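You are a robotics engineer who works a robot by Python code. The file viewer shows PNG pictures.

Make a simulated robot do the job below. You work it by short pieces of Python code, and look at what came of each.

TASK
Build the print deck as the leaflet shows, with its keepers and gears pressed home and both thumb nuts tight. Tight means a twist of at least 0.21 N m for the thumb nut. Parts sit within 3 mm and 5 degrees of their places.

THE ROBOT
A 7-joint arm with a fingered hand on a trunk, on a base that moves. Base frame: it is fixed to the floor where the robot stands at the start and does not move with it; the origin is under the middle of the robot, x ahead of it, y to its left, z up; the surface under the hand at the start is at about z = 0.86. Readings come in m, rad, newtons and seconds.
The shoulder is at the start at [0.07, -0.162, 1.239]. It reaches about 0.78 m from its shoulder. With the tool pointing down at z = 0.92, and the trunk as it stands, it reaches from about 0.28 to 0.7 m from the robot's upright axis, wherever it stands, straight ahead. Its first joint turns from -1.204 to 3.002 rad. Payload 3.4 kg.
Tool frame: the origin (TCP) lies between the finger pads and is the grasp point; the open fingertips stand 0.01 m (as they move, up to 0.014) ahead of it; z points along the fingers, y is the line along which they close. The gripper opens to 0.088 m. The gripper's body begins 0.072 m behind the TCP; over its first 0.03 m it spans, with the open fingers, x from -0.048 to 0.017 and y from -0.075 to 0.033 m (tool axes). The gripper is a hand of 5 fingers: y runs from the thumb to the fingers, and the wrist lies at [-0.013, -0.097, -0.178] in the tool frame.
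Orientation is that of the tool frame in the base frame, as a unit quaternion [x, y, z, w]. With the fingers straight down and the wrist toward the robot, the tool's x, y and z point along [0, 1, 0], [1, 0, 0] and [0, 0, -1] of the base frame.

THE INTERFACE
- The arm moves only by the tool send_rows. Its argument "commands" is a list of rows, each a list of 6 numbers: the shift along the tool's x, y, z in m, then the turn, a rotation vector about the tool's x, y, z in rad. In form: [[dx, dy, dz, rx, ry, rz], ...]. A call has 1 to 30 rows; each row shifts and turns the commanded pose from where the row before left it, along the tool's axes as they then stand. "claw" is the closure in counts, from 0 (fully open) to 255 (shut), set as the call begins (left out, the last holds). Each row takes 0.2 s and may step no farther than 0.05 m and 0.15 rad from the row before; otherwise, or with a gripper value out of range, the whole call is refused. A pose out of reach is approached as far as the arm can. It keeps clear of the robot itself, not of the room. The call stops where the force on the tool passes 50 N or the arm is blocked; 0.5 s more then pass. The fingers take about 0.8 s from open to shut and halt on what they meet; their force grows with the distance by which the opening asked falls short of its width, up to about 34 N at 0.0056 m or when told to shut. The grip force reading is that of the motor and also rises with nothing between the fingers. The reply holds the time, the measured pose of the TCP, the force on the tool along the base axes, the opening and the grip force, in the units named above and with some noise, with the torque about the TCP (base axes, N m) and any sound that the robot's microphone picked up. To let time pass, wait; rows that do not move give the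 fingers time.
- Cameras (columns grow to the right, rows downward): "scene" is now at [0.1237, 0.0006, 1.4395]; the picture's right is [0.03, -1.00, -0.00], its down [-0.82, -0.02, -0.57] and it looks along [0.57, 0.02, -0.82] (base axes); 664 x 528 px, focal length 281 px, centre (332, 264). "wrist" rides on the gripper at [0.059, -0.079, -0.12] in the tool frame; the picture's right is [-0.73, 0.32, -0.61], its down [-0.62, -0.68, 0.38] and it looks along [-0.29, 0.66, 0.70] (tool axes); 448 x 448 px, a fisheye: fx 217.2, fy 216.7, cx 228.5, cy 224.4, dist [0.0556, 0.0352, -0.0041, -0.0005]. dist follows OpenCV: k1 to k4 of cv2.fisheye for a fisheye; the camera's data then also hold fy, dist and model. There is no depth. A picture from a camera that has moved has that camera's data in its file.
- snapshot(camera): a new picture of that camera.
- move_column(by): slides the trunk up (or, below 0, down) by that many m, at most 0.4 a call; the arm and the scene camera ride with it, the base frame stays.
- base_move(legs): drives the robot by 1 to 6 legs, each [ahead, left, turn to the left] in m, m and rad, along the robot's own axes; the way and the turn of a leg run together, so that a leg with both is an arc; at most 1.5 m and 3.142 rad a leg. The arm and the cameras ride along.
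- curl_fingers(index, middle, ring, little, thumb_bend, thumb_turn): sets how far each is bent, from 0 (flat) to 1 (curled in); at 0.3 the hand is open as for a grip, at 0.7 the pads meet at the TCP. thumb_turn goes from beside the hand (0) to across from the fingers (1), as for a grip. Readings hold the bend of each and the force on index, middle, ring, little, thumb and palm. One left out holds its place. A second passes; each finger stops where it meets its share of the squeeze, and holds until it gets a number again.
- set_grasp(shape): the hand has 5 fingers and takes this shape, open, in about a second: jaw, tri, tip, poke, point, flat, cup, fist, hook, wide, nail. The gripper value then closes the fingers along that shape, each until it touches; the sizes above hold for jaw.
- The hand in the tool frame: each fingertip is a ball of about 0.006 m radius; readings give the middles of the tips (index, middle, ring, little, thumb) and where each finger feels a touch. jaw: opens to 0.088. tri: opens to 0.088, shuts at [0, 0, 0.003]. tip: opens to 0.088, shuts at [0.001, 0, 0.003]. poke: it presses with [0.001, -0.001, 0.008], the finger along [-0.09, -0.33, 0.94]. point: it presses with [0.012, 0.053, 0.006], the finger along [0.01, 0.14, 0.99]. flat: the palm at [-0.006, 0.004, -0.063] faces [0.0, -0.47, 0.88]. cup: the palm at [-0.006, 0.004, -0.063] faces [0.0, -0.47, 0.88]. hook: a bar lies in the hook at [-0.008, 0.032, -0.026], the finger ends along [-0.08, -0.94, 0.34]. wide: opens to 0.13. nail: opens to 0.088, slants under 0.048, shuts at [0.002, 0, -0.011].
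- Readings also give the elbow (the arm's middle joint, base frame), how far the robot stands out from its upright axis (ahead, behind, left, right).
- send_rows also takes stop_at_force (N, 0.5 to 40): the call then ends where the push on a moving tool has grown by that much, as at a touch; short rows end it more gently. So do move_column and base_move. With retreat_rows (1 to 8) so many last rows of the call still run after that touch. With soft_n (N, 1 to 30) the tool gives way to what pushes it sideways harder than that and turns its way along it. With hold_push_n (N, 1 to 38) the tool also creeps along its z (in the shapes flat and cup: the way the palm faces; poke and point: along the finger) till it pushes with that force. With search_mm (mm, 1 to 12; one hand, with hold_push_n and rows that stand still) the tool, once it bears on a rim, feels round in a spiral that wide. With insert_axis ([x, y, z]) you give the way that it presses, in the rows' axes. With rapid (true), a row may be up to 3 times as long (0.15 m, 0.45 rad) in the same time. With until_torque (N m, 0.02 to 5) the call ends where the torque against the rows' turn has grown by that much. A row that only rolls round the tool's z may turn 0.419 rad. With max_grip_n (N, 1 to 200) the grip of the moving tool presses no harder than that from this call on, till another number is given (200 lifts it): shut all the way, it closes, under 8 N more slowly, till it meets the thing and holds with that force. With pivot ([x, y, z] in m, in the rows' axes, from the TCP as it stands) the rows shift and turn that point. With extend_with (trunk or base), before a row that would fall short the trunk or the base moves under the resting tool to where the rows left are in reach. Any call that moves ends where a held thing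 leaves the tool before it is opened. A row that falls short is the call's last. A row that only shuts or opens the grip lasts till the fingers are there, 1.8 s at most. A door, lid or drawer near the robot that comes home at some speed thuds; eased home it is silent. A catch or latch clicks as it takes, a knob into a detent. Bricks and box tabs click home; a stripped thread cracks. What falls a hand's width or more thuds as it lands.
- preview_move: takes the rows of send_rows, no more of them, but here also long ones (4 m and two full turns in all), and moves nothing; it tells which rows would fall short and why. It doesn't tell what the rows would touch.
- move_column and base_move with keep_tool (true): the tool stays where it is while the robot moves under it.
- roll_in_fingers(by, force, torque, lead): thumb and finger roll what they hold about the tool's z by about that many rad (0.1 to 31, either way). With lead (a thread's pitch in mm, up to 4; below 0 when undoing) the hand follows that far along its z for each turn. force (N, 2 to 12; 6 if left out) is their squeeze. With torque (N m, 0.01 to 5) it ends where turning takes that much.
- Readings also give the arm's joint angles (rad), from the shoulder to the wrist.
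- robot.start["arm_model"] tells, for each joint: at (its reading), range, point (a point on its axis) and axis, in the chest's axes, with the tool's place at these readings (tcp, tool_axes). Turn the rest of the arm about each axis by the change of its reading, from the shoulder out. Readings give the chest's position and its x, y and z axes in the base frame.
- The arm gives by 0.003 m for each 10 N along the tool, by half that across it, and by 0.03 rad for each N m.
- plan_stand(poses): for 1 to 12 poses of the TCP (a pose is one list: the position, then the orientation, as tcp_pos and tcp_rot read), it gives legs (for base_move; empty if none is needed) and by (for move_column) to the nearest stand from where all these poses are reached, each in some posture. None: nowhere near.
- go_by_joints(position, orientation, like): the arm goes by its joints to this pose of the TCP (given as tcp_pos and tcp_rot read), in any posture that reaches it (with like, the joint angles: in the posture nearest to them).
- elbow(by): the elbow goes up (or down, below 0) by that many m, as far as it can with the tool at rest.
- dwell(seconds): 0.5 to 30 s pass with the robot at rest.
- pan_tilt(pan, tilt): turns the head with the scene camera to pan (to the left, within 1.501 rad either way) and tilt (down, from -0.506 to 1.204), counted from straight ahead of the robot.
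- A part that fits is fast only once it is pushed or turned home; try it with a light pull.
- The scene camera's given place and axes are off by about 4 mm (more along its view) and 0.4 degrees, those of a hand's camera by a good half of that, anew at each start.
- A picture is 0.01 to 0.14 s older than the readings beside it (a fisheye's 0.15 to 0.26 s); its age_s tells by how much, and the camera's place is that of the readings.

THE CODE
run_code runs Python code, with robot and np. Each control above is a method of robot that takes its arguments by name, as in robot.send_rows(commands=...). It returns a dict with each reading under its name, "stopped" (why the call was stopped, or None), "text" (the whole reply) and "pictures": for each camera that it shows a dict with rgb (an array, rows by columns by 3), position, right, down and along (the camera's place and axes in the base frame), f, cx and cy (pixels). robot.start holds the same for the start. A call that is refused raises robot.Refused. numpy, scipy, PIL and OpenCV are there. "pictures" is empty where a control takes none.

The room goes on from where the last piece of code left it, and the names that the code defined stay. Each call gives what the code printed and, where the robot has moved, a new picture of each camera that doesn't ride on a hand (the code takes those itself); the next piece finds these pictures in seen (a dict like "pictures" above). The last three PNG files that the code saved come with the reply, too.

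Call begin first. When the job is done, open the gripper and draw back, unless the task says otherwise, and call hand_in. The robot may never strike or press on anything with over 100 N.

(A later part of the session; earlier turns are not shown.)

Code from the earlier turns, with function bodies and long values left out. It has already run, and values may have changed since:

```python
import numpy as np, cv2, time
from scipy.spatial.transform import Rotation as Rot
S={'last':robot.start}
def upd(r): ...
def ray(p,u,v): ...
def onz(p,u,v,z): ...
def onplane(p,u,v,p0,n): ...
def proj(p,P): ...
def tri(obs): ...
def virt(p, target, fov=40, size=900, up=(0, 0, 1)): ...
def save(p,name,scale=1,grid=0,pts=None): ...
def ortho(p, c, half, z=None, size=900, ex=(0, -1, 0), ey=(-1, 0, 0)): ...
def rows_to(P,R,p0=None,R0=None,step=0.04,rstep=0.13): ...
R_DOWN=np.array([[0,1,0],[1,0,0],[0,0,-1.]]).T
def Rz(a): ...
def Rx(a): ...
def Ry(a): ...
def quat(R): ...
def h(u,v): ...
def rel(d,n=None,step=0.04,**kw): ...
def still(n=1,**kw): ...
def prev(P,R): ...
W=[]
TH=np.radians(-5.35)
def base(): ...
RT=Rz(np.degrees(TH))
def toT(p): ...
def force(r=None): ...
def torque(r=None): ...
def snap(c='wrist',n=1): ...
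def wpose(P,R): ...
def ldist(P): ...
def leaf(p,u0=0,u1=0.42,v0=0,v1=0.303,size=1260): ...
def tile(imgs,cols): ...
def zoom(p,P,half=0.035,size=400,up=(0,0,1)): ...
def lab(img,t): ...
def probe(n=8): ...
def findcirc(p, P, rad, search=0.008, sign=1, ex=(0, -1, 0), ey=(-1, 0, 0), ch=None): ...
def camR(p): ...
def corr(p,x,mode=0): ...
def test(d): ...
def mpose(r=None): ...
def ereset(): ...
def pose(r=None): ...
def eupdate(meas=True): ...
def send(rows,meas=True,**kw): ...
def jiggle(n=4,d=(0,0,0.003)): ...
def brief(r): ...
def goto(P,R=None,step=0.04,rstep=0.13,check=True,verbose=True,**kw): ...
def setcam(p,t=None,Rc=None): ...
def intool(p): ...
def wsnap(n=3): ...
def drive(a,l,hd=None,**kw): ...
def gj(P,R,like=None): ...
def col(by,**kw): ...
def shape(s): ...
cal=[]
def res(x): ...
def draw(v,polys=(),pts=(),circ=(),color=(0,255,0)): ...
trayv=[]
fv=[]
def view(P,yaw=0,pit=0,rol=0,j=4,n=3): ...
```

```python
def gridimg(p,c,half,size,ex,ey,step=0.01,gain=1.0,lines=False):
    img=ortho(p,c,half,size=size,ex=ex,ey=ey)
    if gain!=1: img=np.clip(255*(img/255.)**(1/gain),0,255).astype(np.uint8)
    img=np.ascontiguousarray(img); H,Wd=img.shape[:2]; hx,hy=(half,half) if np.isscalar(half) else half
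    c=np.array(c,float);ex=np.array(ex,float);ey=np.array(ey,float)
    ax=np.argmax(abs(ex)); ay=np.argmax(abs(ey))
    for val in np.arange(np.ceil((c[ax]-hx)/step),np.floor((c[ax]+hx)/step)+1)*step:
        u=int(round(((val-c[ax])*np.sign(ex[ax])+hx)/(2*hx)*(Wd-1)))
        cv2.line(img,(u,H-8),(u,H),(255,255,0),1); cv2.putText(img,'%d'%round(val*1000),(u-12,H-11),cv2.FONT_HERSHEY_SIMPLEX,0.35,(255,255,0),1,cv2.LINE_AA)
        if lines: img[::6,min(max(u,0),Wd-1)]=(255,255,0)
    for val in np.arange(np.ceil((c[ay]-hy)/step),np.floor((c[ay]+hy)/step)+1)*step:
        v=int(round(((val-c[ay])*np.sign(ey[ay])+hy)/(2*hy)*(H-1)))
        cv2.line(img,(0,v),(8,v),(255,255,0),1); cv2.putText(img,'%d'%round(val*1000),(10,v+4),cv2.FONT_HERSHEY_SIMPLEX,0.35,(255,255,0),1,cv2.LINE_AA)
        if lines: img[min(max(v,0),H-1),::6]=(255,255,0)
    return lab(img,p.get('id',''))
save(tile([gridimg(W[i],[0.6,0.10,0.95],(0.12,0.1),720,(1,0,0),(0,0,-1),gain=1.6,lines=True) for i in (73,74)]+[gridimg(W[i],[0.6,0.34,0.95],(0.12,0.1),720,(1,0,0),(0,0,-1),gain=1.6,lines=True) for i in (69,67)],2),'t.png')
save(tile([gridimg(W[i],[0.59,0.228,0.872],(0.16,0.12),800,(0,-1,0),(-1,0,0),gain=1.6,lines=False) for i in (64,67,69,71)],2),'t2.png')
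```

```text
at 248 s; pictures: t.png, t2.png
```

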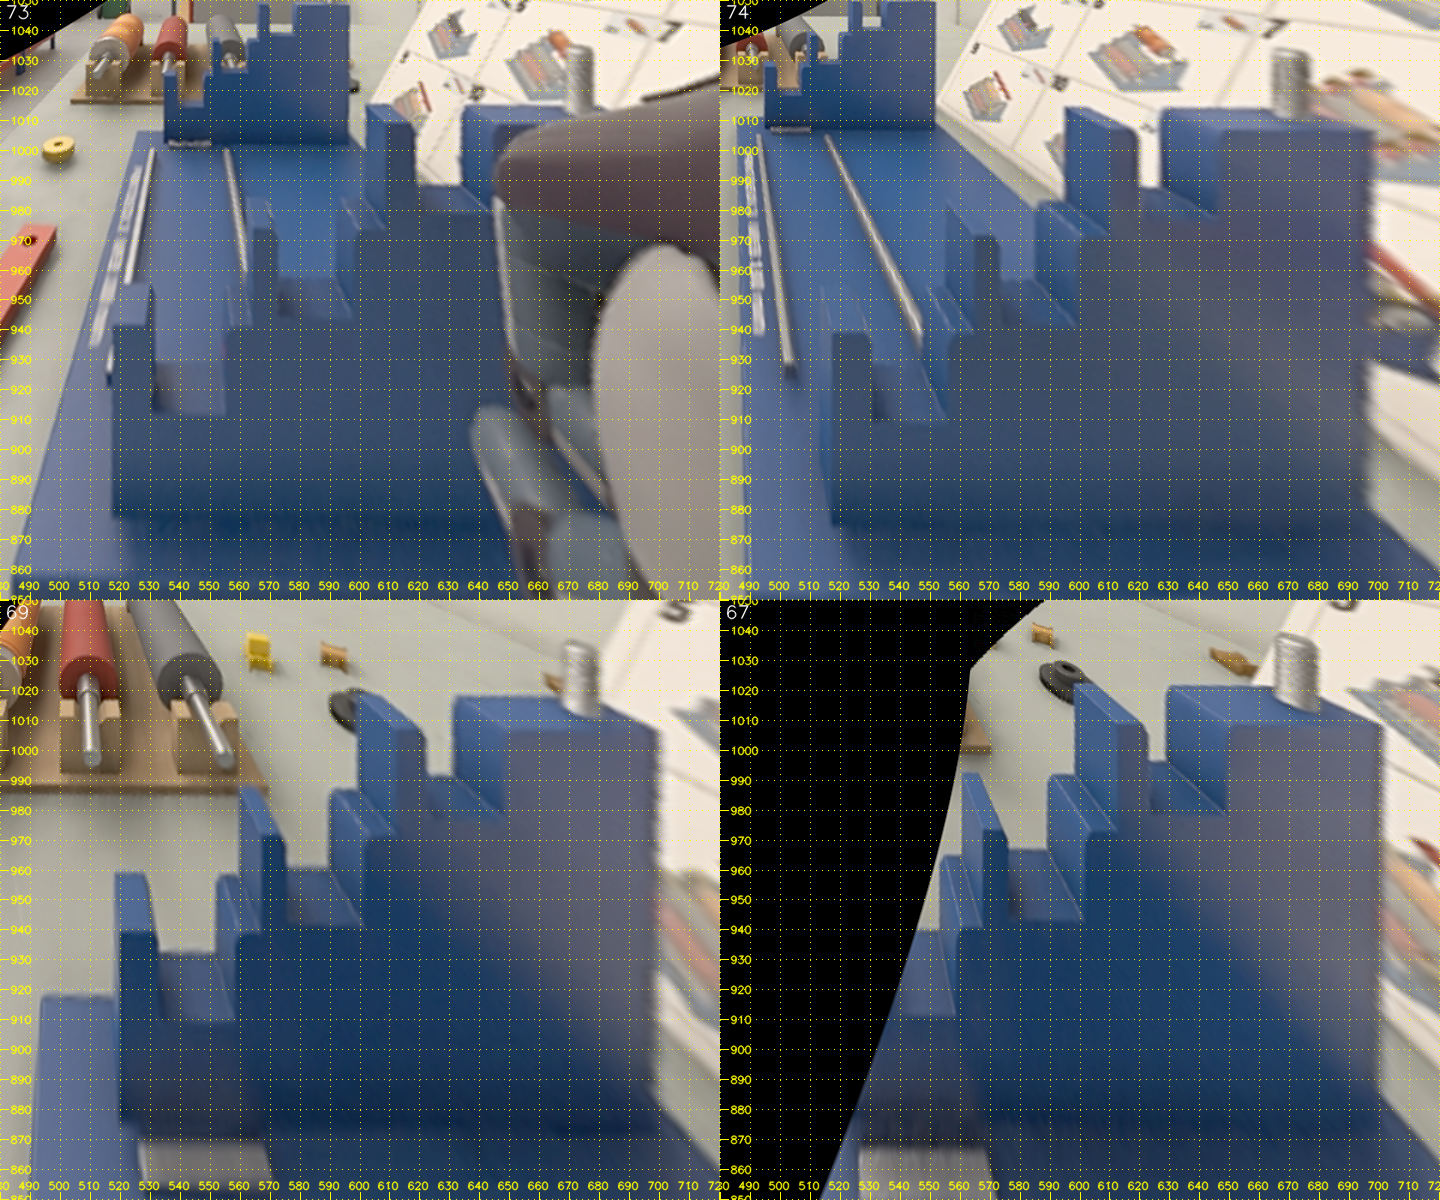

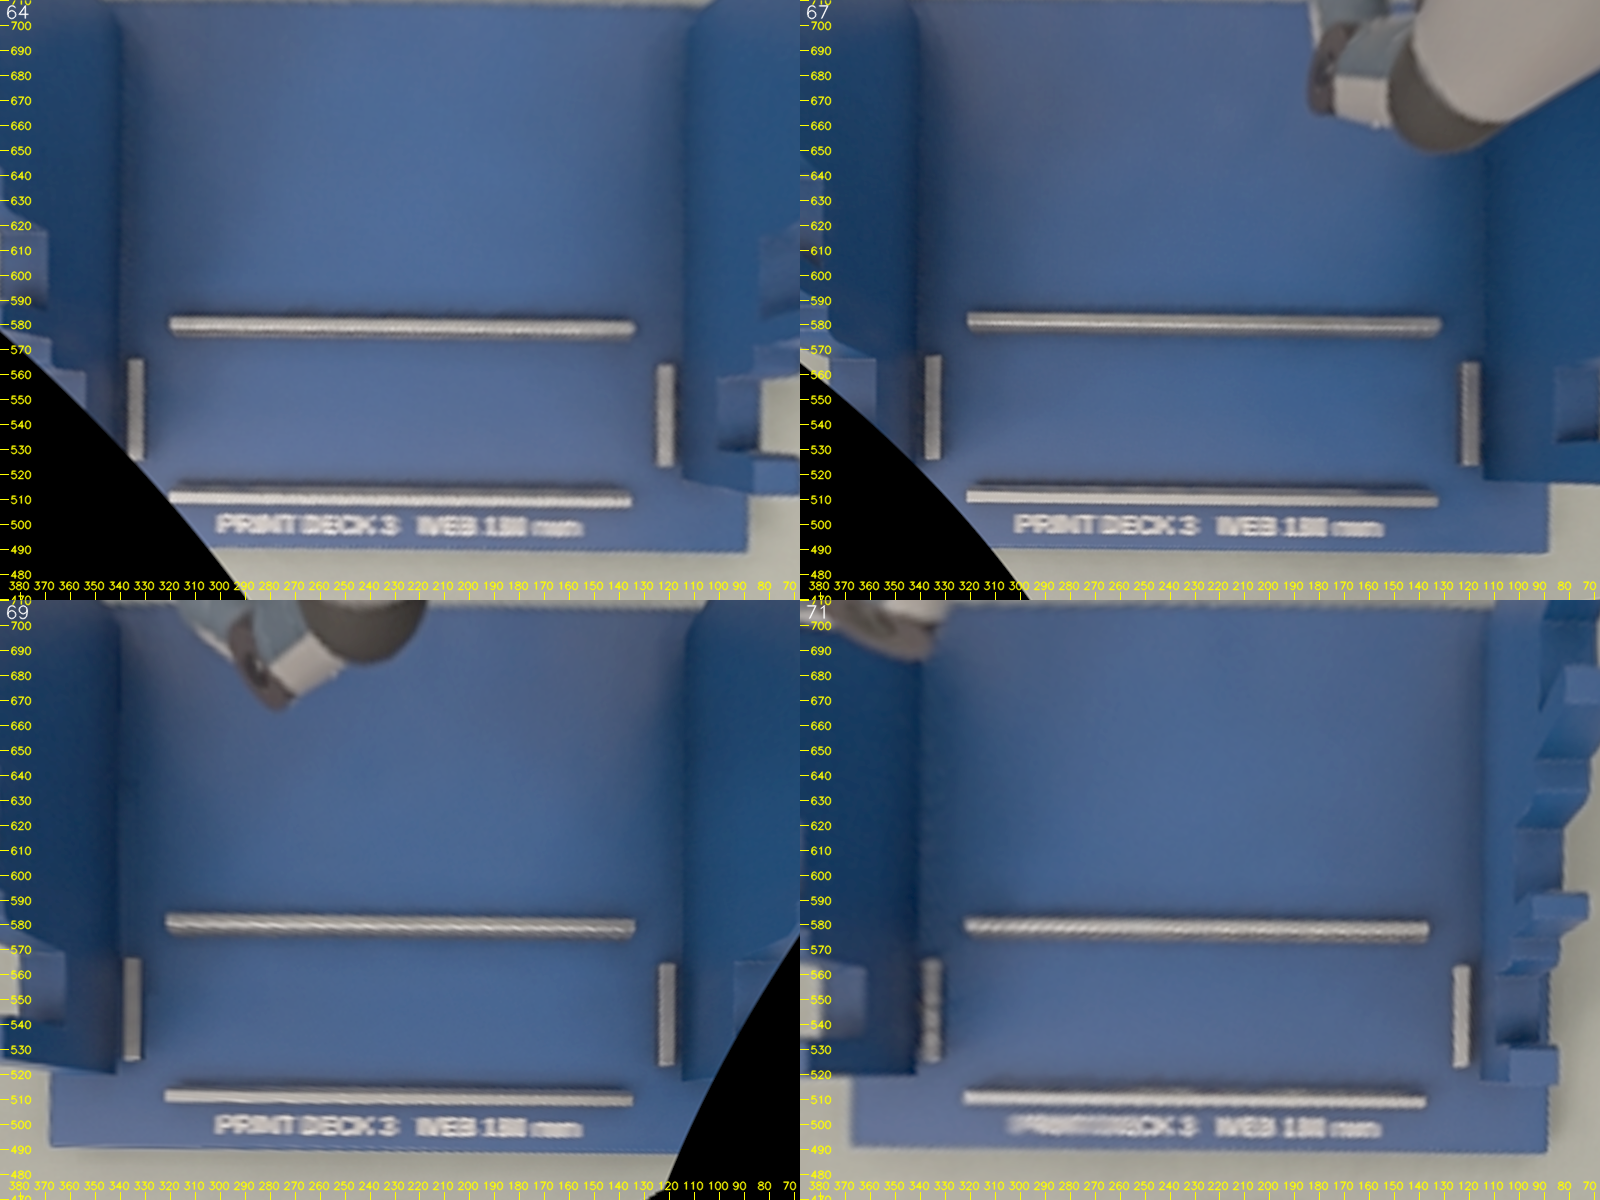

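```python
lib6=r'''
from scipy.optimize import least_squares, minimize
from scipy.ndimage import map_coordinates, gaussian_filter
def box_edges(lo,hi):
    c=np.array([[x,y,z] for x in (lo[0],hi[0]) for y in (lo[1],hi[1]) for z in (lo[2],hi[2])])
    return [(c[a],c[b]) for a,b in [(0,1),(2,3),(4,5),(6,7),(0,2),(1,3),(4,6),(5,7),(0,4),(1,5),(2,6),(3,7)]]
def visible(o,P,boxes,eps=0.0002):
    # o,P in model frame
    d=P-o; vis=np.ones(len(P),bool)
    for lo,hi in boxes:
        lo=np.array(lo)+eps; hi=np.array(hi)-eps
        with np.errstate(divide='ignore',invalid='ignore'):
            t1=(lo-o)/d; t2=(hi-o)/d
        tn=np.minimum(t1,t2).max(1); tf=np.maximum(t1,t2).min(1)
        vis&=~((tn<tf)&(tn<1)&(tf>0))
    return vis
HANDPOLY={'fist':np.array([(203,252),(218,222),(240,214),(283,184),(320,186),(410,232),(448,215),(448,448),(365,430),(348,365),(312,325),(300,304),(232,294),(218,272)])}
def maskof(p):
    m=np.ones(p['rgb'].shape[:2],np.uint8)
    if p.get('model')=='fisheye':
        m[cv2.dilate((p['rgb'].max(2)<6).astype(np.uint8),np.ones((7,7)))>0]=0
        hp=p.get('hand',HANDPOLY['fist'])
        if hp is not None:
            for h_ in (hp if isinstance(hp,list) else [hp]):
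                cv2.fillPoly(m,[np.array(h_,np.int32)],0); cv2.polylines(m,[np.array(h_,np.int32)],True,0,5)
    m[:3]=0;m[-3:]=0;m[:,:3]=0;m[:,-3:]=0
    return m
def shiftcam(p,d):
    q=dict(p); q['position']=p['position']+d[:3]
    Rr=Rot.from_rotvec(d[3:6]).as_matrix()
    for k in ('right','down','along'): q[k]=Rr@p[k]
    return q
def edgefit(model,x0,pics,sig,rng=(3,2,1.2,1.2),camsig=(0.0004,0.001),chunk=7,gmin=2.0,verbose=True,prior=None):
    # model(x)->(edges Nx2x3 local, boxes, T(3), R(3x3))
    x0=np.array(x0,float); x=x0.copy(); sig=np.array(sig,float); free=np.where(sig>0)[0]
    if prior is not None: x0=np.array(prior,float)
    D=np.zeros((len(pics),6)); ims=[gaussian_filter(np.sqrt(p['rgb'].astype(float)*128),(0.5,0.5,0)) for p in pics]; ms=[maskof(p) for p in pics]
    for R_ in rng:
        Ed,boxes,T,Rm=model(x); Ed=np.array(Ed); M=[]
        offs=np.arange(-R_-0.5,R_+0.51,0.125)
        for k,p0 in enumerate(pics):
            p=shiftcam(p0,D[k]); o=Rm.T@(p['position']-T); mm=[]
            for e,(A,B) in enumerate(Ed):
                a,b=proj(p,np.array([A,B])@Rm.T+T); L=np.linalg.norm(a-b)
                if L<3 or L>900: continue
                nch=int(max(1,min(8,L//chunk)))
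                for c in range(nch):
                    t=np.linspace(c/nch,(c+1)/nch,9)[1:-1]; t=np.clip(t,min(0.4,1.2/L),1-min(0.4,1.2/L))
                    Pl=A+t[:,None]*(B-A)
                    if not visible(o,Pl,boxes).all(): continue
                    uv=proj(p,Pl@Rm.T+T); ui=np.round(uv).astype(int)
                    if (ui<0).any() or (ui[:,0]>=ms[k].shape[1]).any() or (ui[:,1]>=ms[k].shape[0]).any() or not ms[k][ui[:,1],ui[:,0]].all(): continue
                    tv=uv[-1]-uv[0]
                    if np.linalg.norm(tv)<0.3: continue
                    n=np.array([-tv[1],tv[0]])/np.linalg.norm(tv)
                    Q=uv[:,None,:]+offs[None,:,None]*n
                    pr=np.stack([map_coordinates(ims[k][...,ch],[Q[...,1],Q[...,0]],order=1).mean(0) for ch in range(3)],1)
                    g=np.linalg.norm(pr[8:]-pr[:-8],axis=1); oo=offs[4:-4]
                    j=np.argmax(g)
                    if j==0 or j==len(g)-1 or g[j]<gmin: continue
                    w=np.maximum(g-0.8*g[j],0)*(abs(oo-oo[j])<0.8); off=(w*oo).sum()/w.sum()
                    mm.append((e,t[3],n[0],n[1],n@uv[3]+off,min(1,g[j]/12)))
            M.append(np.array(mm).reshape(-1,6))
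        def res(z):
            xx=x.copy(); xx[free]=z[:len(free)]; Ed,_,T,Rm=model(xx); Ed=np.array(Ed); out=[]
            DD=z[len(free):].reshape(-1,6) if camsig else D
            for k,m in enumerate(M):
                e=m[:,0].astype(int); P=(Ed[e,0]+m[:,1:2]*(Ed[e,1]-Ed[e,0]))@Rm.T+T
                r=((proj(shiftcam(pics[k],DD[k]),P)*m[:,2:4]).sum(1)-m[:,4])/0.4
                out.append(m[:,5]*np.sign(r)*np.sqrt(np.log1p(r*r)))
            out.append((xx[free]-x0[free])/sig[free])
            if camsig: out.append((DD/np.repeat(camsig,3)).ravel())
            return np.concatenate(out)
        z0=np.concatenate([x[free],D.ravel()]) if camsig else x[free]
        xs=np.concatenate([np.minimum(sig[free],1),np.tile(np.repeat(camsig,3),len(pics))]) if camsig else np.minimum(sig[free],1)
        s=least_squares(res,z0,x_scale=xs,max_nfev=15)
        x[free]=s.x[:len(free)]
        if camsig: D=s.x[len(free):].reshape(-1,6)
    n=sum(len(m) for m in M)
    try: sd=np.sqrt(np.diag(np.linalg.inv(s.jac.T@s.jac)))[:len(free)]
    except Exception: sd=np.zeros(len(free))
    if verbose: print('edgefit n',n,'rms',np.sqrt(np.mean(s.fun[:n]**2)).round(2))
    return x,D,sd
def overlay(v,mod,color=(0,255,0),img=None,gain=1):
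    Ed,boxes,T,Rm=mod
    if img is None:
        img=v['rgb'].copy()
        if gain!=1: img=np.clip(255*(img/255.)**(1/gain),0,255).astype(np.uint8)
    img=np.ascontiguousarray(img); o=Rm.T@(v['position']-T)
    for A,B in Ed:
        A=np.array(A);B=np.array(B)
        a,b=proj(v,np.array([A,B])@Rm.T+T); n=int(np.clip(np.linalg.norm(a-b)/4,2,300))
        P=A+np.linspace(0,1,n)[:,None]*(B-A); P=P[visible(o,P,boxes)]
        if len(P)==0: continue
        Pw=P@Rm.T+T; Pw=Pw[(Pw-v['position'])@v['along']>0.01]
        uv=np.round(proj(v,Pw)).astype(int); ok=(uv>=0).all(1)&(uv[:,0]<img.shape[1])&(uv[:,1]<img.shape[0])
        img[uv[ok,1],uv[ok,0]]=color
    return img
FN='cx cy yaw hi t xf s1 s2 s3 w st1 st2 xb zb z1 z2 z3 dep px0 px1 py'.split()
def frame_model(x):
    cx,cy,yaw,hi,t,xf,s1,s2,s3,w,st1,st2,xb,zb,z1,z2,z3,dep,px0,px1,py=x
    prof=[(xf,zb),(xf,z1+dep),(s1-w/2,z1+dep),(s1-w/2,z1),(s1+w/2,z1),(s1+w/2,z1+dep),(st1,z1+dep),(st1,z2+dep),(s2-w/2,z2+dep),(s2-w/2,z2),(s2+w/2,z2),(s2+w/2,z2+dep),(st2,z2+dep),(st2,z3+dep),(s3-w/2,z3+dep),(s3-w/2,z3),(s3+w/2,z3),(s3+w/2,z3+dep),(xb,z3+dep),(xb,zb)]
    Ed=[];boxes=[]
    for ya,yb in ((hi,hi+t),(-hi-t,-hi)):
        for i,(a,b) in enumerate(prof):
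            if 0<i<len(prof)-1: Ed.append(((a,ya,b),(a,yb,b)))
            if i<len(prof)-1:
                c,d=prof[i+1]
                for y in (ya,yb): Ed.append(((a,y,b),(c,y,d)))
                if abs(b-d)<1e-9: boxes.append(((a-0.0003,ya,0.86),(c+0.0003,yb,b)))
    Ed+=[((px0,-py,zb),(px0,py,zb)),((px1,-py,zb),(px1,py,zb)),((px0,-py,zb),(px1,-py,zb)),((px0,py,zb),(px1,py,zb))]
    boxes.append(((px0,-py,0.86),(px1,py,zb)))
    return Ed,boxes,np.array([cx,cy,0]),Rz(yaw)
'''
open('lib6.py','w').write(lib6); exec(lib6)
o=0.587
fx0=[o,0.2285,-0.6,0.1125,0.015,0.518-o,0.545-o,0,0.636-o,0.025,0.566-o,0.6115-o,0.699-o,0.872,0.909,0.942,0.977,0.03,0.490-o,0.709-o,0.14]
sg=[0.003]*21; sg[2]=1; sg[7]=0
import time; t=time.time()
fx,D,sd=edgefit(frame_model,fx0,fv,sg); print(time.time()-t)
for n,a in zip(FN,fx): print(n,round(a,4),end='; ')
print(); print(D*1000)
ims=[]
for i,P in ((73,[0.6,0.1,0.96]),(65,[0.6,0.108,0.96]),(69,[0.6,0.348,0.96]),(66,[0.6,0.348,0.96])):
    v=zoom(shiftcam(W[i],D[i-64]),P,0.10,700); ims.append(overlay(v,frame_model(fx),gain=1.6))
save(tile(ims,2),'t.png')
```

```text
edgefit n 1502 rms 0.48
34.82504343986511
cx 0.587; cy 0.2272; yaw -0.6115; hi 0.112; t 0.0155; xf -0.0682; s1 -0.0424; s2 0.0; s3 0.0461; w 0.0255; st1 -0.021; st2 0.0233; xb 0.109; zb 0.8726; z1 0.9097; z2 0.9426; z3 0.9782; dep 0.0299; px0 -0.0974; px1 0.1216; py 0.1398; 
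[[-0.4408  0.1437  0.0611 -0.1765  0.6656  0.314 ]
 [-0.4262  0.3018 -0.1654 -0.5364  0.5483  0.4071]
 [-0.4006  0.1851 -0.2157 -0.8928  1.1991 -0.0785]
 [-0.0461 -0.3141 -0.9767 -1.6106  1.3123  0.8386]
 [ 0.1213 -0.0265 -0.1679 -0.9752  0.5566  0.2578]
 [ 0.4852 -0.0451  0.2331 -0.6493  0.0832  0.371 ]
 [-0.4685 -0.3131  0.4595 -0.3205  0.2977  0.2999]
 [ 0.2914  0.3494  0.3103  0.0348  0.0618  0.3531]
 [ 0.5639 -0.2234  0.6293  0.9246 -1.0176 -1.0272]
 [-0.0562 -0.5979 -0.6755 -0.384  -1.4686 -1.5302]
 [-0.0158  0.5638  0.4284 -0.3315 -1.1843 -0.8927]
 [ 0.3929 -0.0006  0.0233 -0.0811 -0.7501 -0.6624]]
at 248 s; pictures: t.png
```

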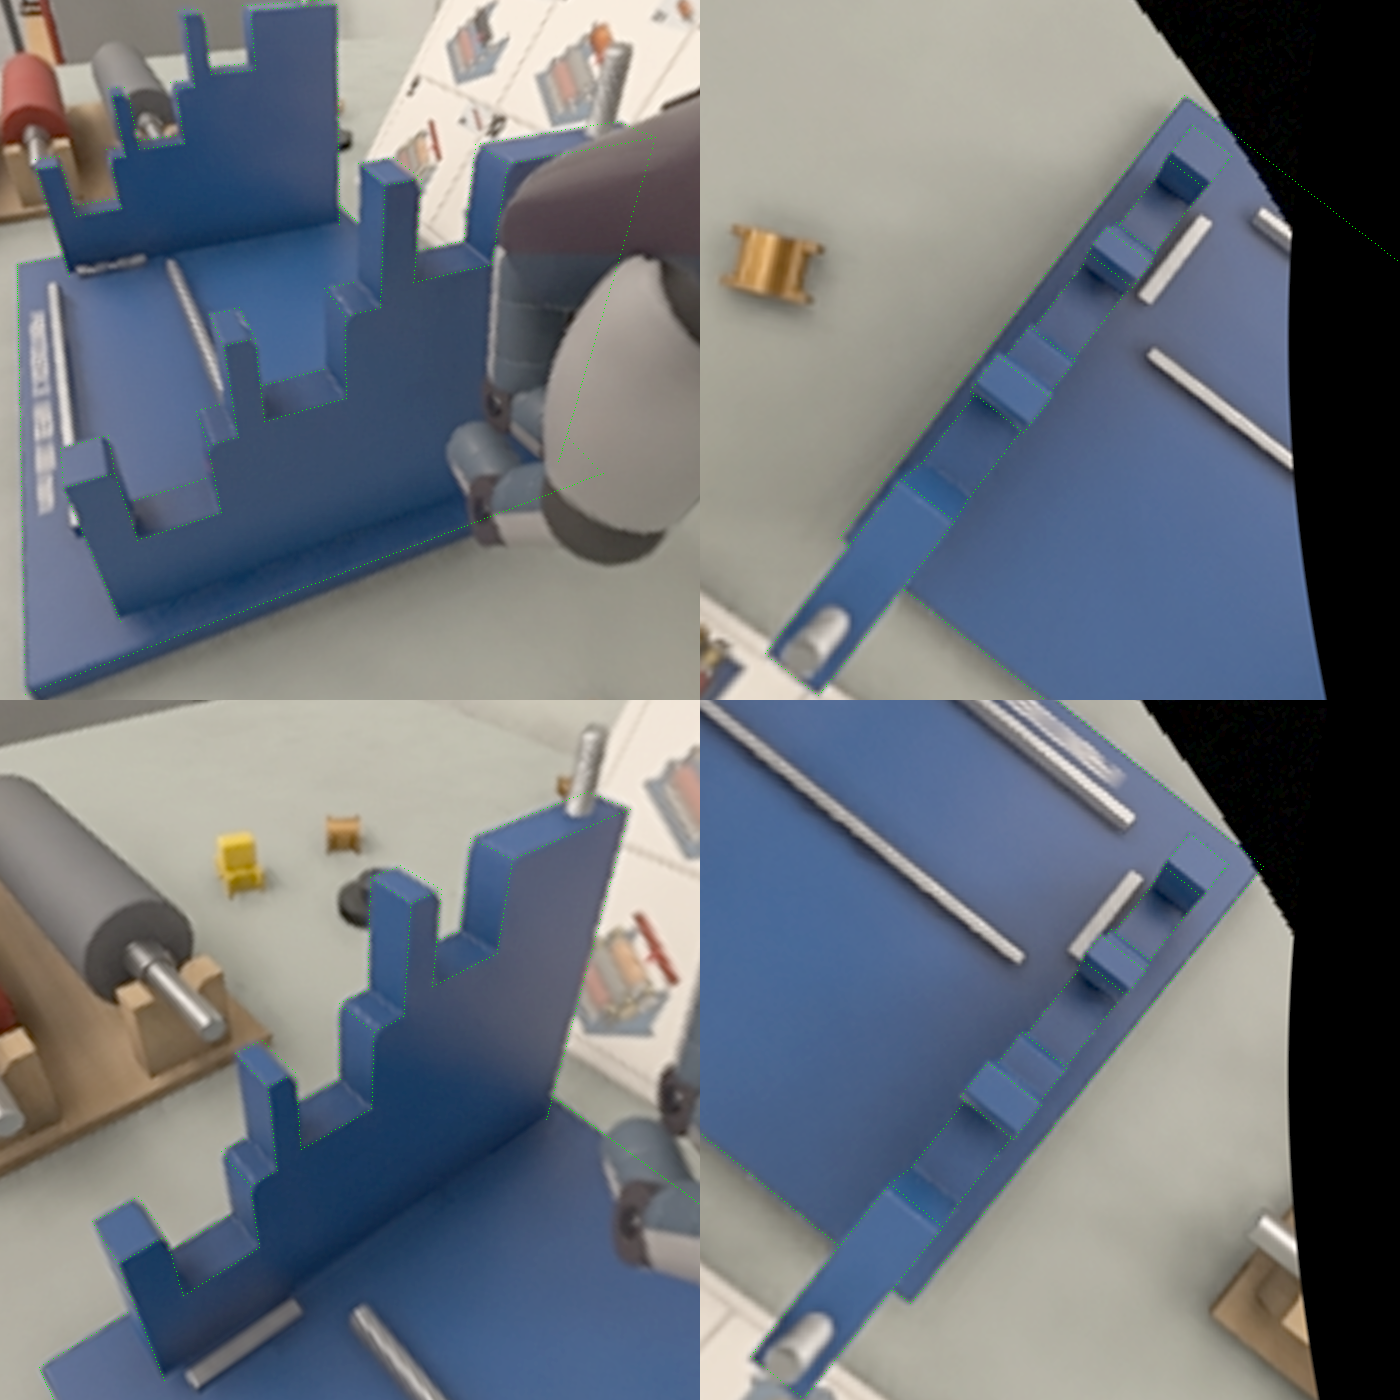

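```python
fvc=[shiftcam(p,d) for p,d in zip(fv,D)]
FR=dict(zip(FN,fx)); FT=np.array([fx[0],fx[1],0]); FRot=Rz(fx[2])
def F2T(p): return FT+FRot@np.array(p,float)
def T2F(p): return FRot.T@(np.array(p,float)-FT)
def rail_model(x):
    c,hx,hy,wd,h,lx,ly,cy=x; zb=FR['zb']; Ed=[];bx=[]
    for lo,hi in [((c+hx,cy-ly,zb),(c+hx+wd,cy+ly,zb+h)),((c-hx-wd,cy-ly,zb),(c-hx,cy+ly,zb+h)),((c-lx,cy+hy,zb),(c+lx,cy+hy+wd,zb+h)),((c-lx,cy-hy-wd,zb),(c+lx,cy-hy,zb+h))]:
        Ed+=box_edges(lo,hi); bx.append((lo,hi))
    return Ed,bx+frame_model(fx)[1],FT,FRot
rx,_,sd=edgefit(rail_model,[-0.0424,0.030,0.102,0.006,0.004,0.02,0.092,0],fvc,[0.003]*8,camsig=None); print('rails',rx,sd)
def tray_model(x):
    cx,cy,yaw,hx,hy,h=x
    lo,hi=(-hx,-hy,0.86),(hx,hy,0.86+h)
    return box_edges(lo,hi),[(lo,hi)],np.array([cx,cy,0]),Rz(yaw)
tx,_,sd=edgefit(tray_model,[0.694,-0.2013,1,0.028,0.098,0.031],trayv,[0.003,0.003,1,0.003,0.003,0.003]); print('tray',tx,sd)
def bush_model(x):
    cx,cy,yaw,L,wb,we,te,h,z0=x  # axis along local y
    bx=[((-wb/2,-L/2,0),(wb/2,L/2,h)),((-we/2,-L/2,0),(we/2,-L/2+te,h)),((-we/2,L/2-te,0),(we/2,L/2,h))]
    Ed=[]
    for sx in (1,-1):
        pl=[(0.009,-L/2),(we/2,-L/2),(we/2,-L/2+te),(wb/2,-L/2+te),(wb/2,L/2-te),(we/2,L/2-te),(we/2,L/2),(0.009,L/2)]
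        for i in range(len(pl)-1):
            (a,b),(c,d)=pl[i],pl[i+1]
            Ed.append(((sx*a,b,h),(sx*c,d,h)))
            if i in(1,5): pass
            if i>0: Ed.append(((sx*a,b,h*0.3),(sx*a,b,h)))
        Ed.append(((sx*wb/2,-L/2+te,0),(sx*wb/2,L/2-te,0)))
        Ed.append(((-wb/2,sx*L/2,0),(wb/2,sx*L/2,0)))
    return Ed,bx,np.array([cx,cy,z0]),Rz(yaw)
bx_,Db,sd=edgefit(bush_model,[0.464,-0.3277,90-22,0.0234,0.024,0.034,0.0035,0.0115,0.86],cal,[0.003,0.003,3,0.002,0.002,0.002,0.001,0.002,0]); print('bush',bx_,sd)
ims=[overlay(zoom(fvc[3],F2T([-0.0424,0.09,0.875]),0.05,500),rail_model(rx),gain=1.5),overlay(zoom(fvc[3],F2T([-0.0424,-0.09,0.875]),0.05,500),rail_model(rx),gain=1.5),overlay(zoom(trayv[0],[0.694,-0.2,0.88],0.11,500),tray_model(tx))]
for k in (0,1,5): ims.append(overlay(zoom(shiftcam(cal[k],Db[k]),[0.464,-0.328,0.866],0.025,500),bush_model(bx_)))
save(tile(ims,3),'t.png')
```

```text
edgefit n 673 rms 0.78
rails [-0.0428  0.032   0.1026  0.0038  0.008   0.0197  0.0901  0.0003] [0.     0.     0.0001 0.0001 0.0001 0.0001 0.0001 0.0001]
edgefit n 147 rms 0.6
tray [ 0.693  -0.2001  0.7371  0.0267  0.0971  0.0339] [0.0003 0.0003 0.0651 0.0001 0.0002 0.0005]
edgefit n 165 rms 0.64
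bush [ 0.463  -0.327  66.402   0.0232  0.0237  0.0312  0.0028  0.0122  0.86  ] [0.0002 0.0002 0.2104 0.0002 0.0002 0.0002 0.0001 0.0004]
at 248 s; pictures: t.png
```

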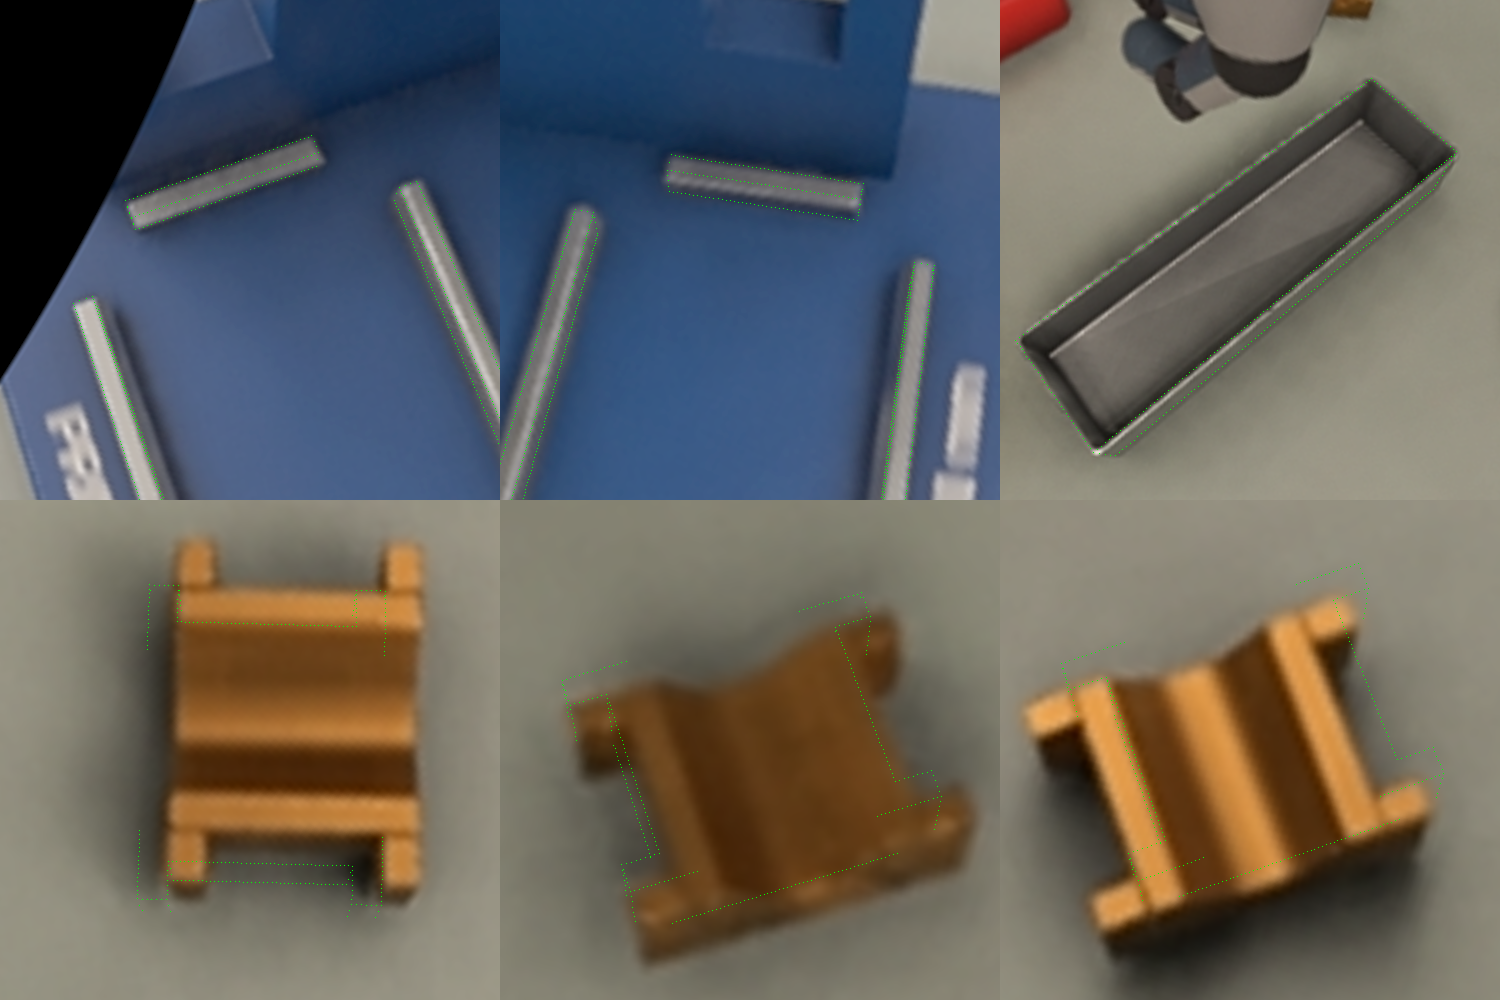

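```python
cal=W[32:48]
bx_,Db,sd=edgefit(bush_model,[0.464,-0.3277,90-22,0.0234,0.024,0.034,0.0035,0.0115,0.86],cal,[0.003,0.003,3,0.002,0.002,0.002,0.001,0.002,0]); print('bush',bx_,sd)
ims=[]
for k in (0,1,5): ims.append(overlay(zoom(shiftcam(cal[k],Db[k]),[0.464,-0.328,0.866],0.025,500),bush_model(bx_)))
old=[]
for i in range(5,13):
    c=dict(W[i]); c=setcam(c); old.append(c)
for c in (old[0],old[2],W[33]): ims.append(gridimg(c,[0.402,-0.383,0.875],0.03,500,(0,-1,0),(-1,0,0)))
for c in (old[0],old[2],W[33]): ims.append(gridimg(c,[0.402,-0.383,0.89],0.03,500,(0,-1,0),(-1,0,0)))
save(tile(ims,3),'t.png')
ims=[zoom(c,P,0.025,400)['rgb'] for c,P in [(W[61],[0.732,-0.055,0.875]),(W[60],[0.732,-0.055,0.875]),(W[62],[0.732,-0.055,0.875]),(W[63],[0.732,-0.055,0.875]),(W[73],[0.732,-0.055,0.875]),(setcam(W[4]),[0.732,-0.055,0.875]),(W[73],[0.633,-0.002,0.868]),(W[67],[0.70,0.60,0.875])]]
save(tile(ims,4),'t2.png')
```

```text
edgefit n 258 rms 0.49
bush [ 0.4641 -0.3275 66.7638  0.0237  0.0237  0.0334  0.0034  0.0123  0.86  ] [0.0001 0.0001 0.1308 0.0001 0.0001 0.0001 0.0001 0.0003]
at 248 s; pictures: t.png, t2.png
```

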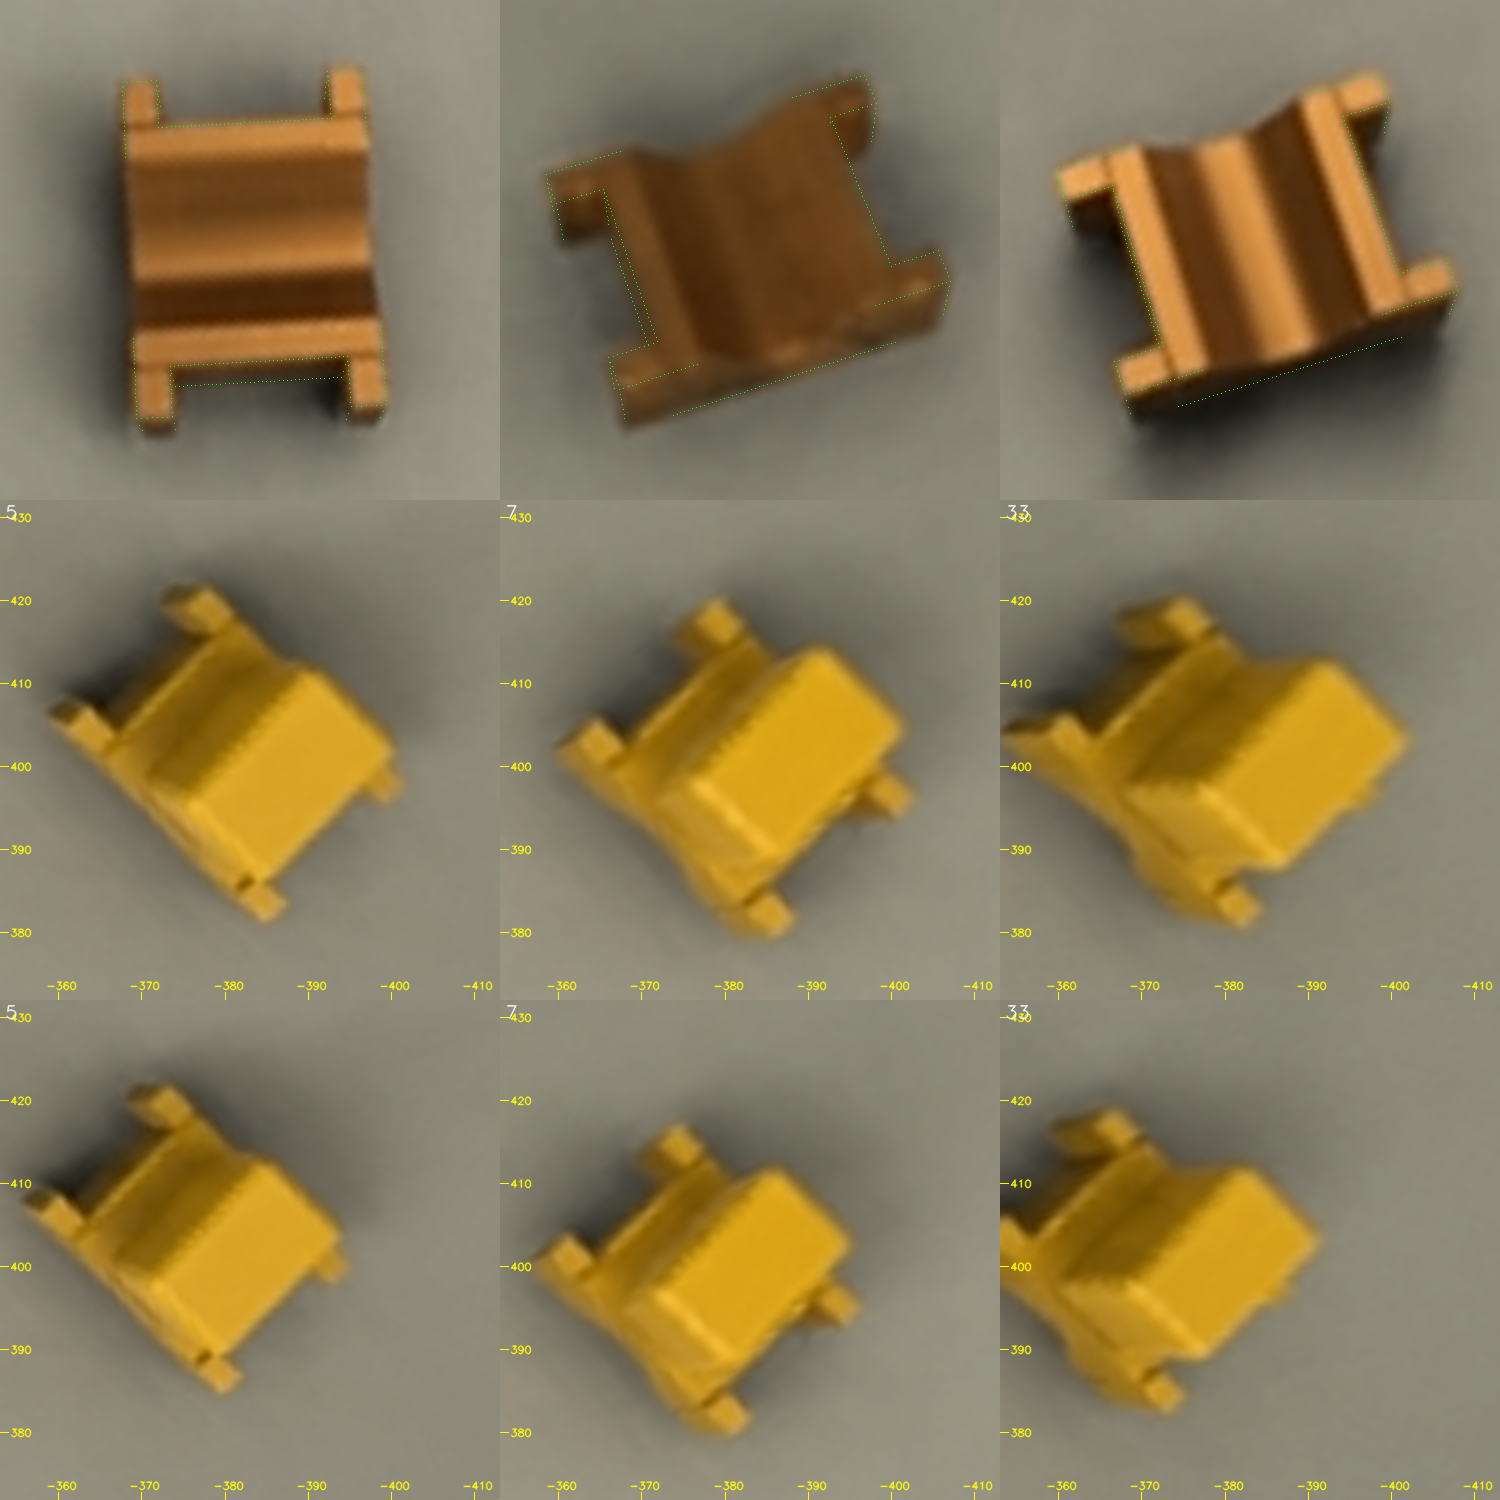

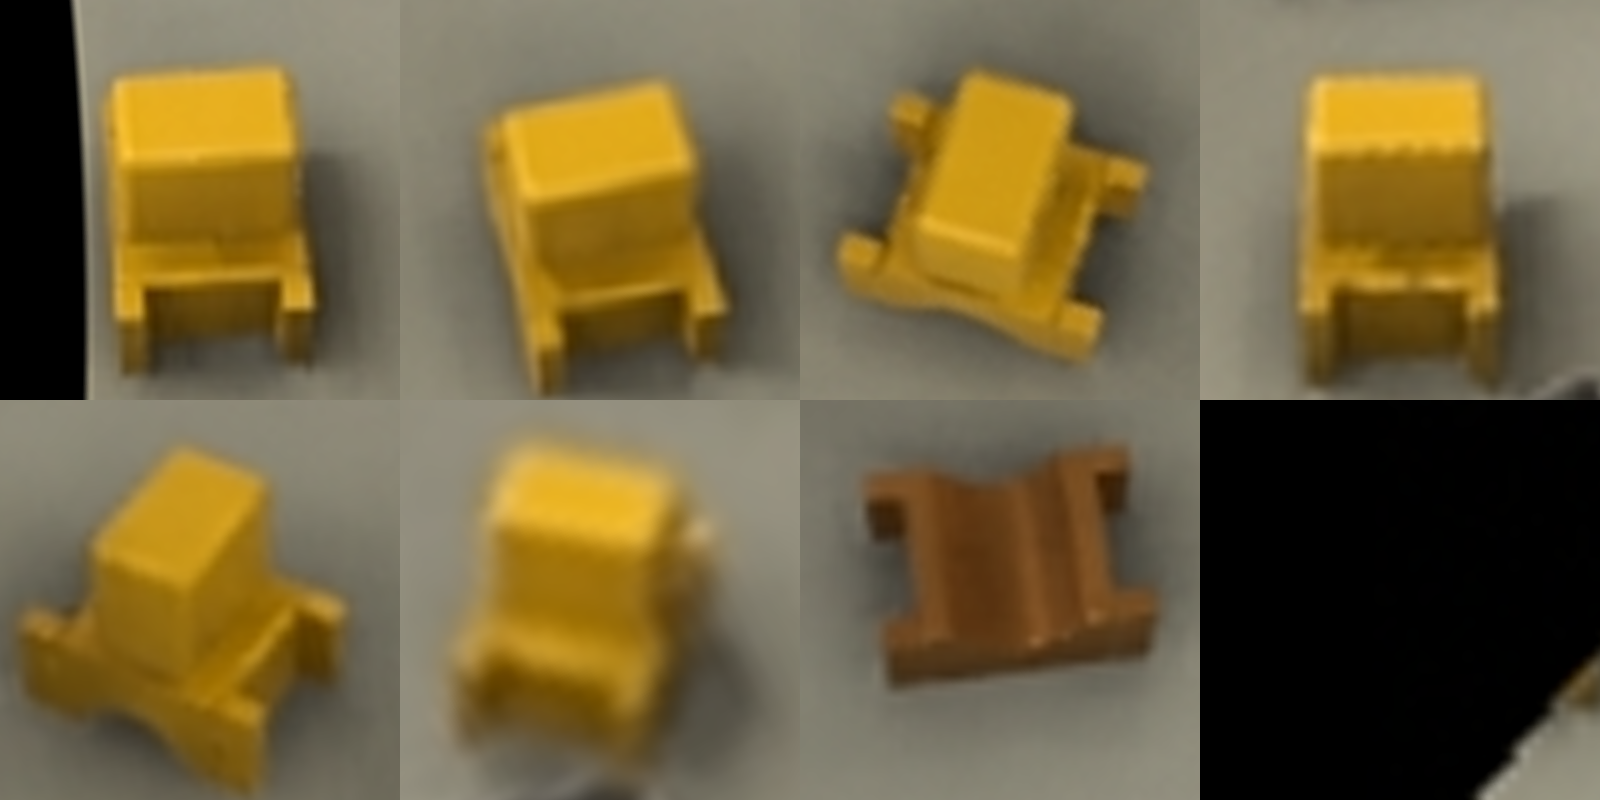

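```python
lib7=r'''
AM=robot.start['arm_model']; AQ=np.array(AM['at']); ARNG=np.array(AM['range']); APT=np.array(AM['point']); AAX=np.array(AM['axis']); AAX/=np.linalg.norm(AAX,axis=1)[:,None]
ATCP=np.array(AM['tcp']); AR=Rot.from_matrix(np.array(AM['tool_axes']).T).as_matrix()
def rodr(a,t):
    K=np.array([[0,-a[2],a[1]],[a[2],0,-a[0]],[-a[1],a[0],0]]); return np.eye(3)+np.sin(t)*K+(1-np.cos(t))*K@K
def fk(q):
    R=np.eye(3);t=np.zeros(3);pts=[];axs=[]
    for i in range(7):
        pts.append(R@APT[i]+t); axs.append(R@AAX[i])
        Ri=rodr(AAX[i],q[i]-AQ[i]); t=R@(APT[i]-Ri@APT[i])+t; R=R@Ri
    return R@ATCP+t,R@AR,np.array(pts),np.array(axs)
def stand():
    c=RT.T@np.array(S['last']['chest position']); return np.array([c[0],c[1],np.degrees(base()[2]-TH),c[2]])
def ik(P,R,st=None,q0=None,margin=0.0,it=80):
    st=stand() if st is None else st
    Rb=Rz(st[2]); P=Rb.T@(np.array(P)-[st[0],st[1],st[3]]); R=Rb.T@R
    q=np.array(S['last']['joint angles'] if q0 is None else q0,float); lo=ARNG[:,0]+margin; hi=ARNG[:,1]-margin
    for k in range(it):
        p,Rm,pts,axs=fk(q); e=np.concatenate([P-p,0.2*Rot.from_matrix(R@Rm.T).as_rotvec()])
        if np.linalg.norm(e)<2e-4: break
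        J=np.concatenate([np.cross(axs,p-pts).T,0.2*axs.T]); w=np.ones(7)
        for _ in range(3):
            Jw=J*w; dq=w*(Jw.T@np.linalg.solve(Jw@Jw.T+1e-4*np.eye(6),e))
            bad=((q<=lo+1e-6)&(dq<0))|((q>=hi-1e-6)&(dq>0))
            if not bad.any(): break
            w[bad]=0
        m=abs(dq).max()
        if m>0.3: dq*=0.3/m
        q=np.clip(q+dq,lo,hi)
    return q,np.linalg.norm(e),pts@Rb.T+[st[0],st[1],st[3]]
QSEEDS=[[1.7,0.4,-2.15,2.0,0.75,-1.1,1.85],[1.75,0.2,-2.2,1.67,1.8,-0.3,-0.1],[1.0,0.5,-1.0,1.5,0.5,-0.5,0.5],[0.8,0.3,-0.5,1.5,-1,0.5,2.0],[2.4,1.3,-2.2,2.1,1.4,-1.1,0.8]]
def reach(P,R,st=None,margin=0.08):
    best=(None,9,None)
    for s in QSEEDS:
        q,e,pts=ik(P,R,st,s,margin,50)
        if e<best[1]: best=(q,e,pts)
        if e<5e-4: break
    return best
'''
open('lib7.py','w').write(lib7); exec(lib7)
print(stand(),pose()[0]); p,R_,pts,_=fk(S['last']['joint angles']); st=stand(); print(Rz(st[2])@p+[st[0],st[1],st[3]])
# pinch along y with the hand leaning toward the robot
def Rpin(yaw,lean): return Rz(yaw)@Rx(lean)@R_DOWN
print(Rpin(90,30))
for lean in (0,-20,-35,20,35):
  for nm,P in (('R1',[0.545,0.107,0.917]),('R3',[0.633,0.107,0.986]),('L1',[0.545,0.347,0.917]),('L3',[0.633,0.347,0.986])):
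    out=[]
    for l in (0.0,0.1,0.2,0.3,0.4,0.5):
        q,e,pts=reach(P,Rpin(90,lean),[0.035,l,0,1.24]); out.append('%d'%(e*1000))
    print(lean,nm,out)
```

```text
[0.0333 0.3291 0.0788 1.2657] [0.5798 0.0001 1.1   ]
[0.5807 0.004  1.1021]
[[-0.866  0.    -0.5  ]
 [ 0.     1.     0.   ]
 [ 0.5    0.    -0.866]]
0 R1 ['0', '0', '0', '0', '0', '12']
0 R3 ['0', '0', '0', '0', '19', '50']
0 L1 ['69', '3', '0', '0', '0', '0']
0 L3 ['101', '43', '12', '0', '0', '0']
-20 R1 ['0', '0', '0', '0', '0', '0']
-20 R3 ['0', '0', '0', '0', '0', '11']
-20 L1 ['76', '0', '0', '0', '0', '0']
-20 L3 ['86', '9', '0', '0', '0', '0']
-35 R1 ['0', '0', '0', '0', '0', '0']
-35 R3 ['0', '0', '0', '0', '0', '0']
-35 L1 ['63', '0', '0', '0', '0', '0']
-35 L3 ['63', '0', '0', '0', '0', '0']
20 R1 ['0', '0', '0', '1', '25', '55']
20 R3 ['42', '29', '32', '45', '67', '95']
20 L1 ['90', '37', '3', '0', '0', '0']
20 L3 ['125', '92', '51', '32', '29', '39']
35 R1 ['25', '18', '23', '39', '62', '91']
35 R3 ['71', '64', '68', '82', '104', '131']
35 L1 ['111', '86', '33', '19', '20', '31']
35 L3 ['145', '109', '81', '65', '66', '76']
at 248 s; pictures: none, as the robot has not moved
```

```python
goto([0.52,0.05,1.1],R_DOWN)
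drive(0.035,0.0)
upd(robot.pan_tilt(pan=-0.2,tilt=0.85))
shape('tri'); r=still(3,claw=30); print(r['fingertips'],r['gripper_width'])
Rg=Rz(0.8)@R_DOWN
goto([0.693,-0.2003,0.96],Rg); jiggle(6); a=wsnap()
HANDPOLY['open']=np.array([(225,225),(240,200),(283,184),(320,186),(410,232),(448,215),(448,448),(365,430),(348,365),(312,325),(300,304),(255,330),(195,355),(178,345),(180,325),(232,290),(240,262)])
a['hand']=HANDPOLY['open']
save(overlay(zoom(a,[0.693,-0.2,0.88],0.12,900),tray_model(tx)),'t.png')
```

```text
goto est [0.52   0.0501 1.1001] meas-est [0.3 1.3 0.6] F [0.7 0.3 0.4] T [-0.04  0.01 -0.03] w 0.0 ff 0.1 stop None
drive None a,l,hd 0.0381 0.0 -6.13 est [ 0.5201 -0.2818  1.1018] meas-est [0. 0. 0.] F [ 0.7 -0.2  0.6] T [-0.03 -0.    0.01] w 0.0 ff 0.1 stop None
[[0.0075, 0.0445, 0.0037], [-0.0071, 0.0446, 0.0046], [-0.0216, -0.0053, -0.0459], [-0.0308, -0.0069, -0.0515], [-0.0006, -0.0433, 0.0029]] 0.0794
goto est [ 0.6927 -0.2013  0.9598] meas-est [-0.6 -1.9 -0.4] F [0.6 0.1 0.3] T [ 0.05  0.01 -0.02] w 0.0784 ff 0.1 stop None
at 260 s; pictures: scene, t.png
```

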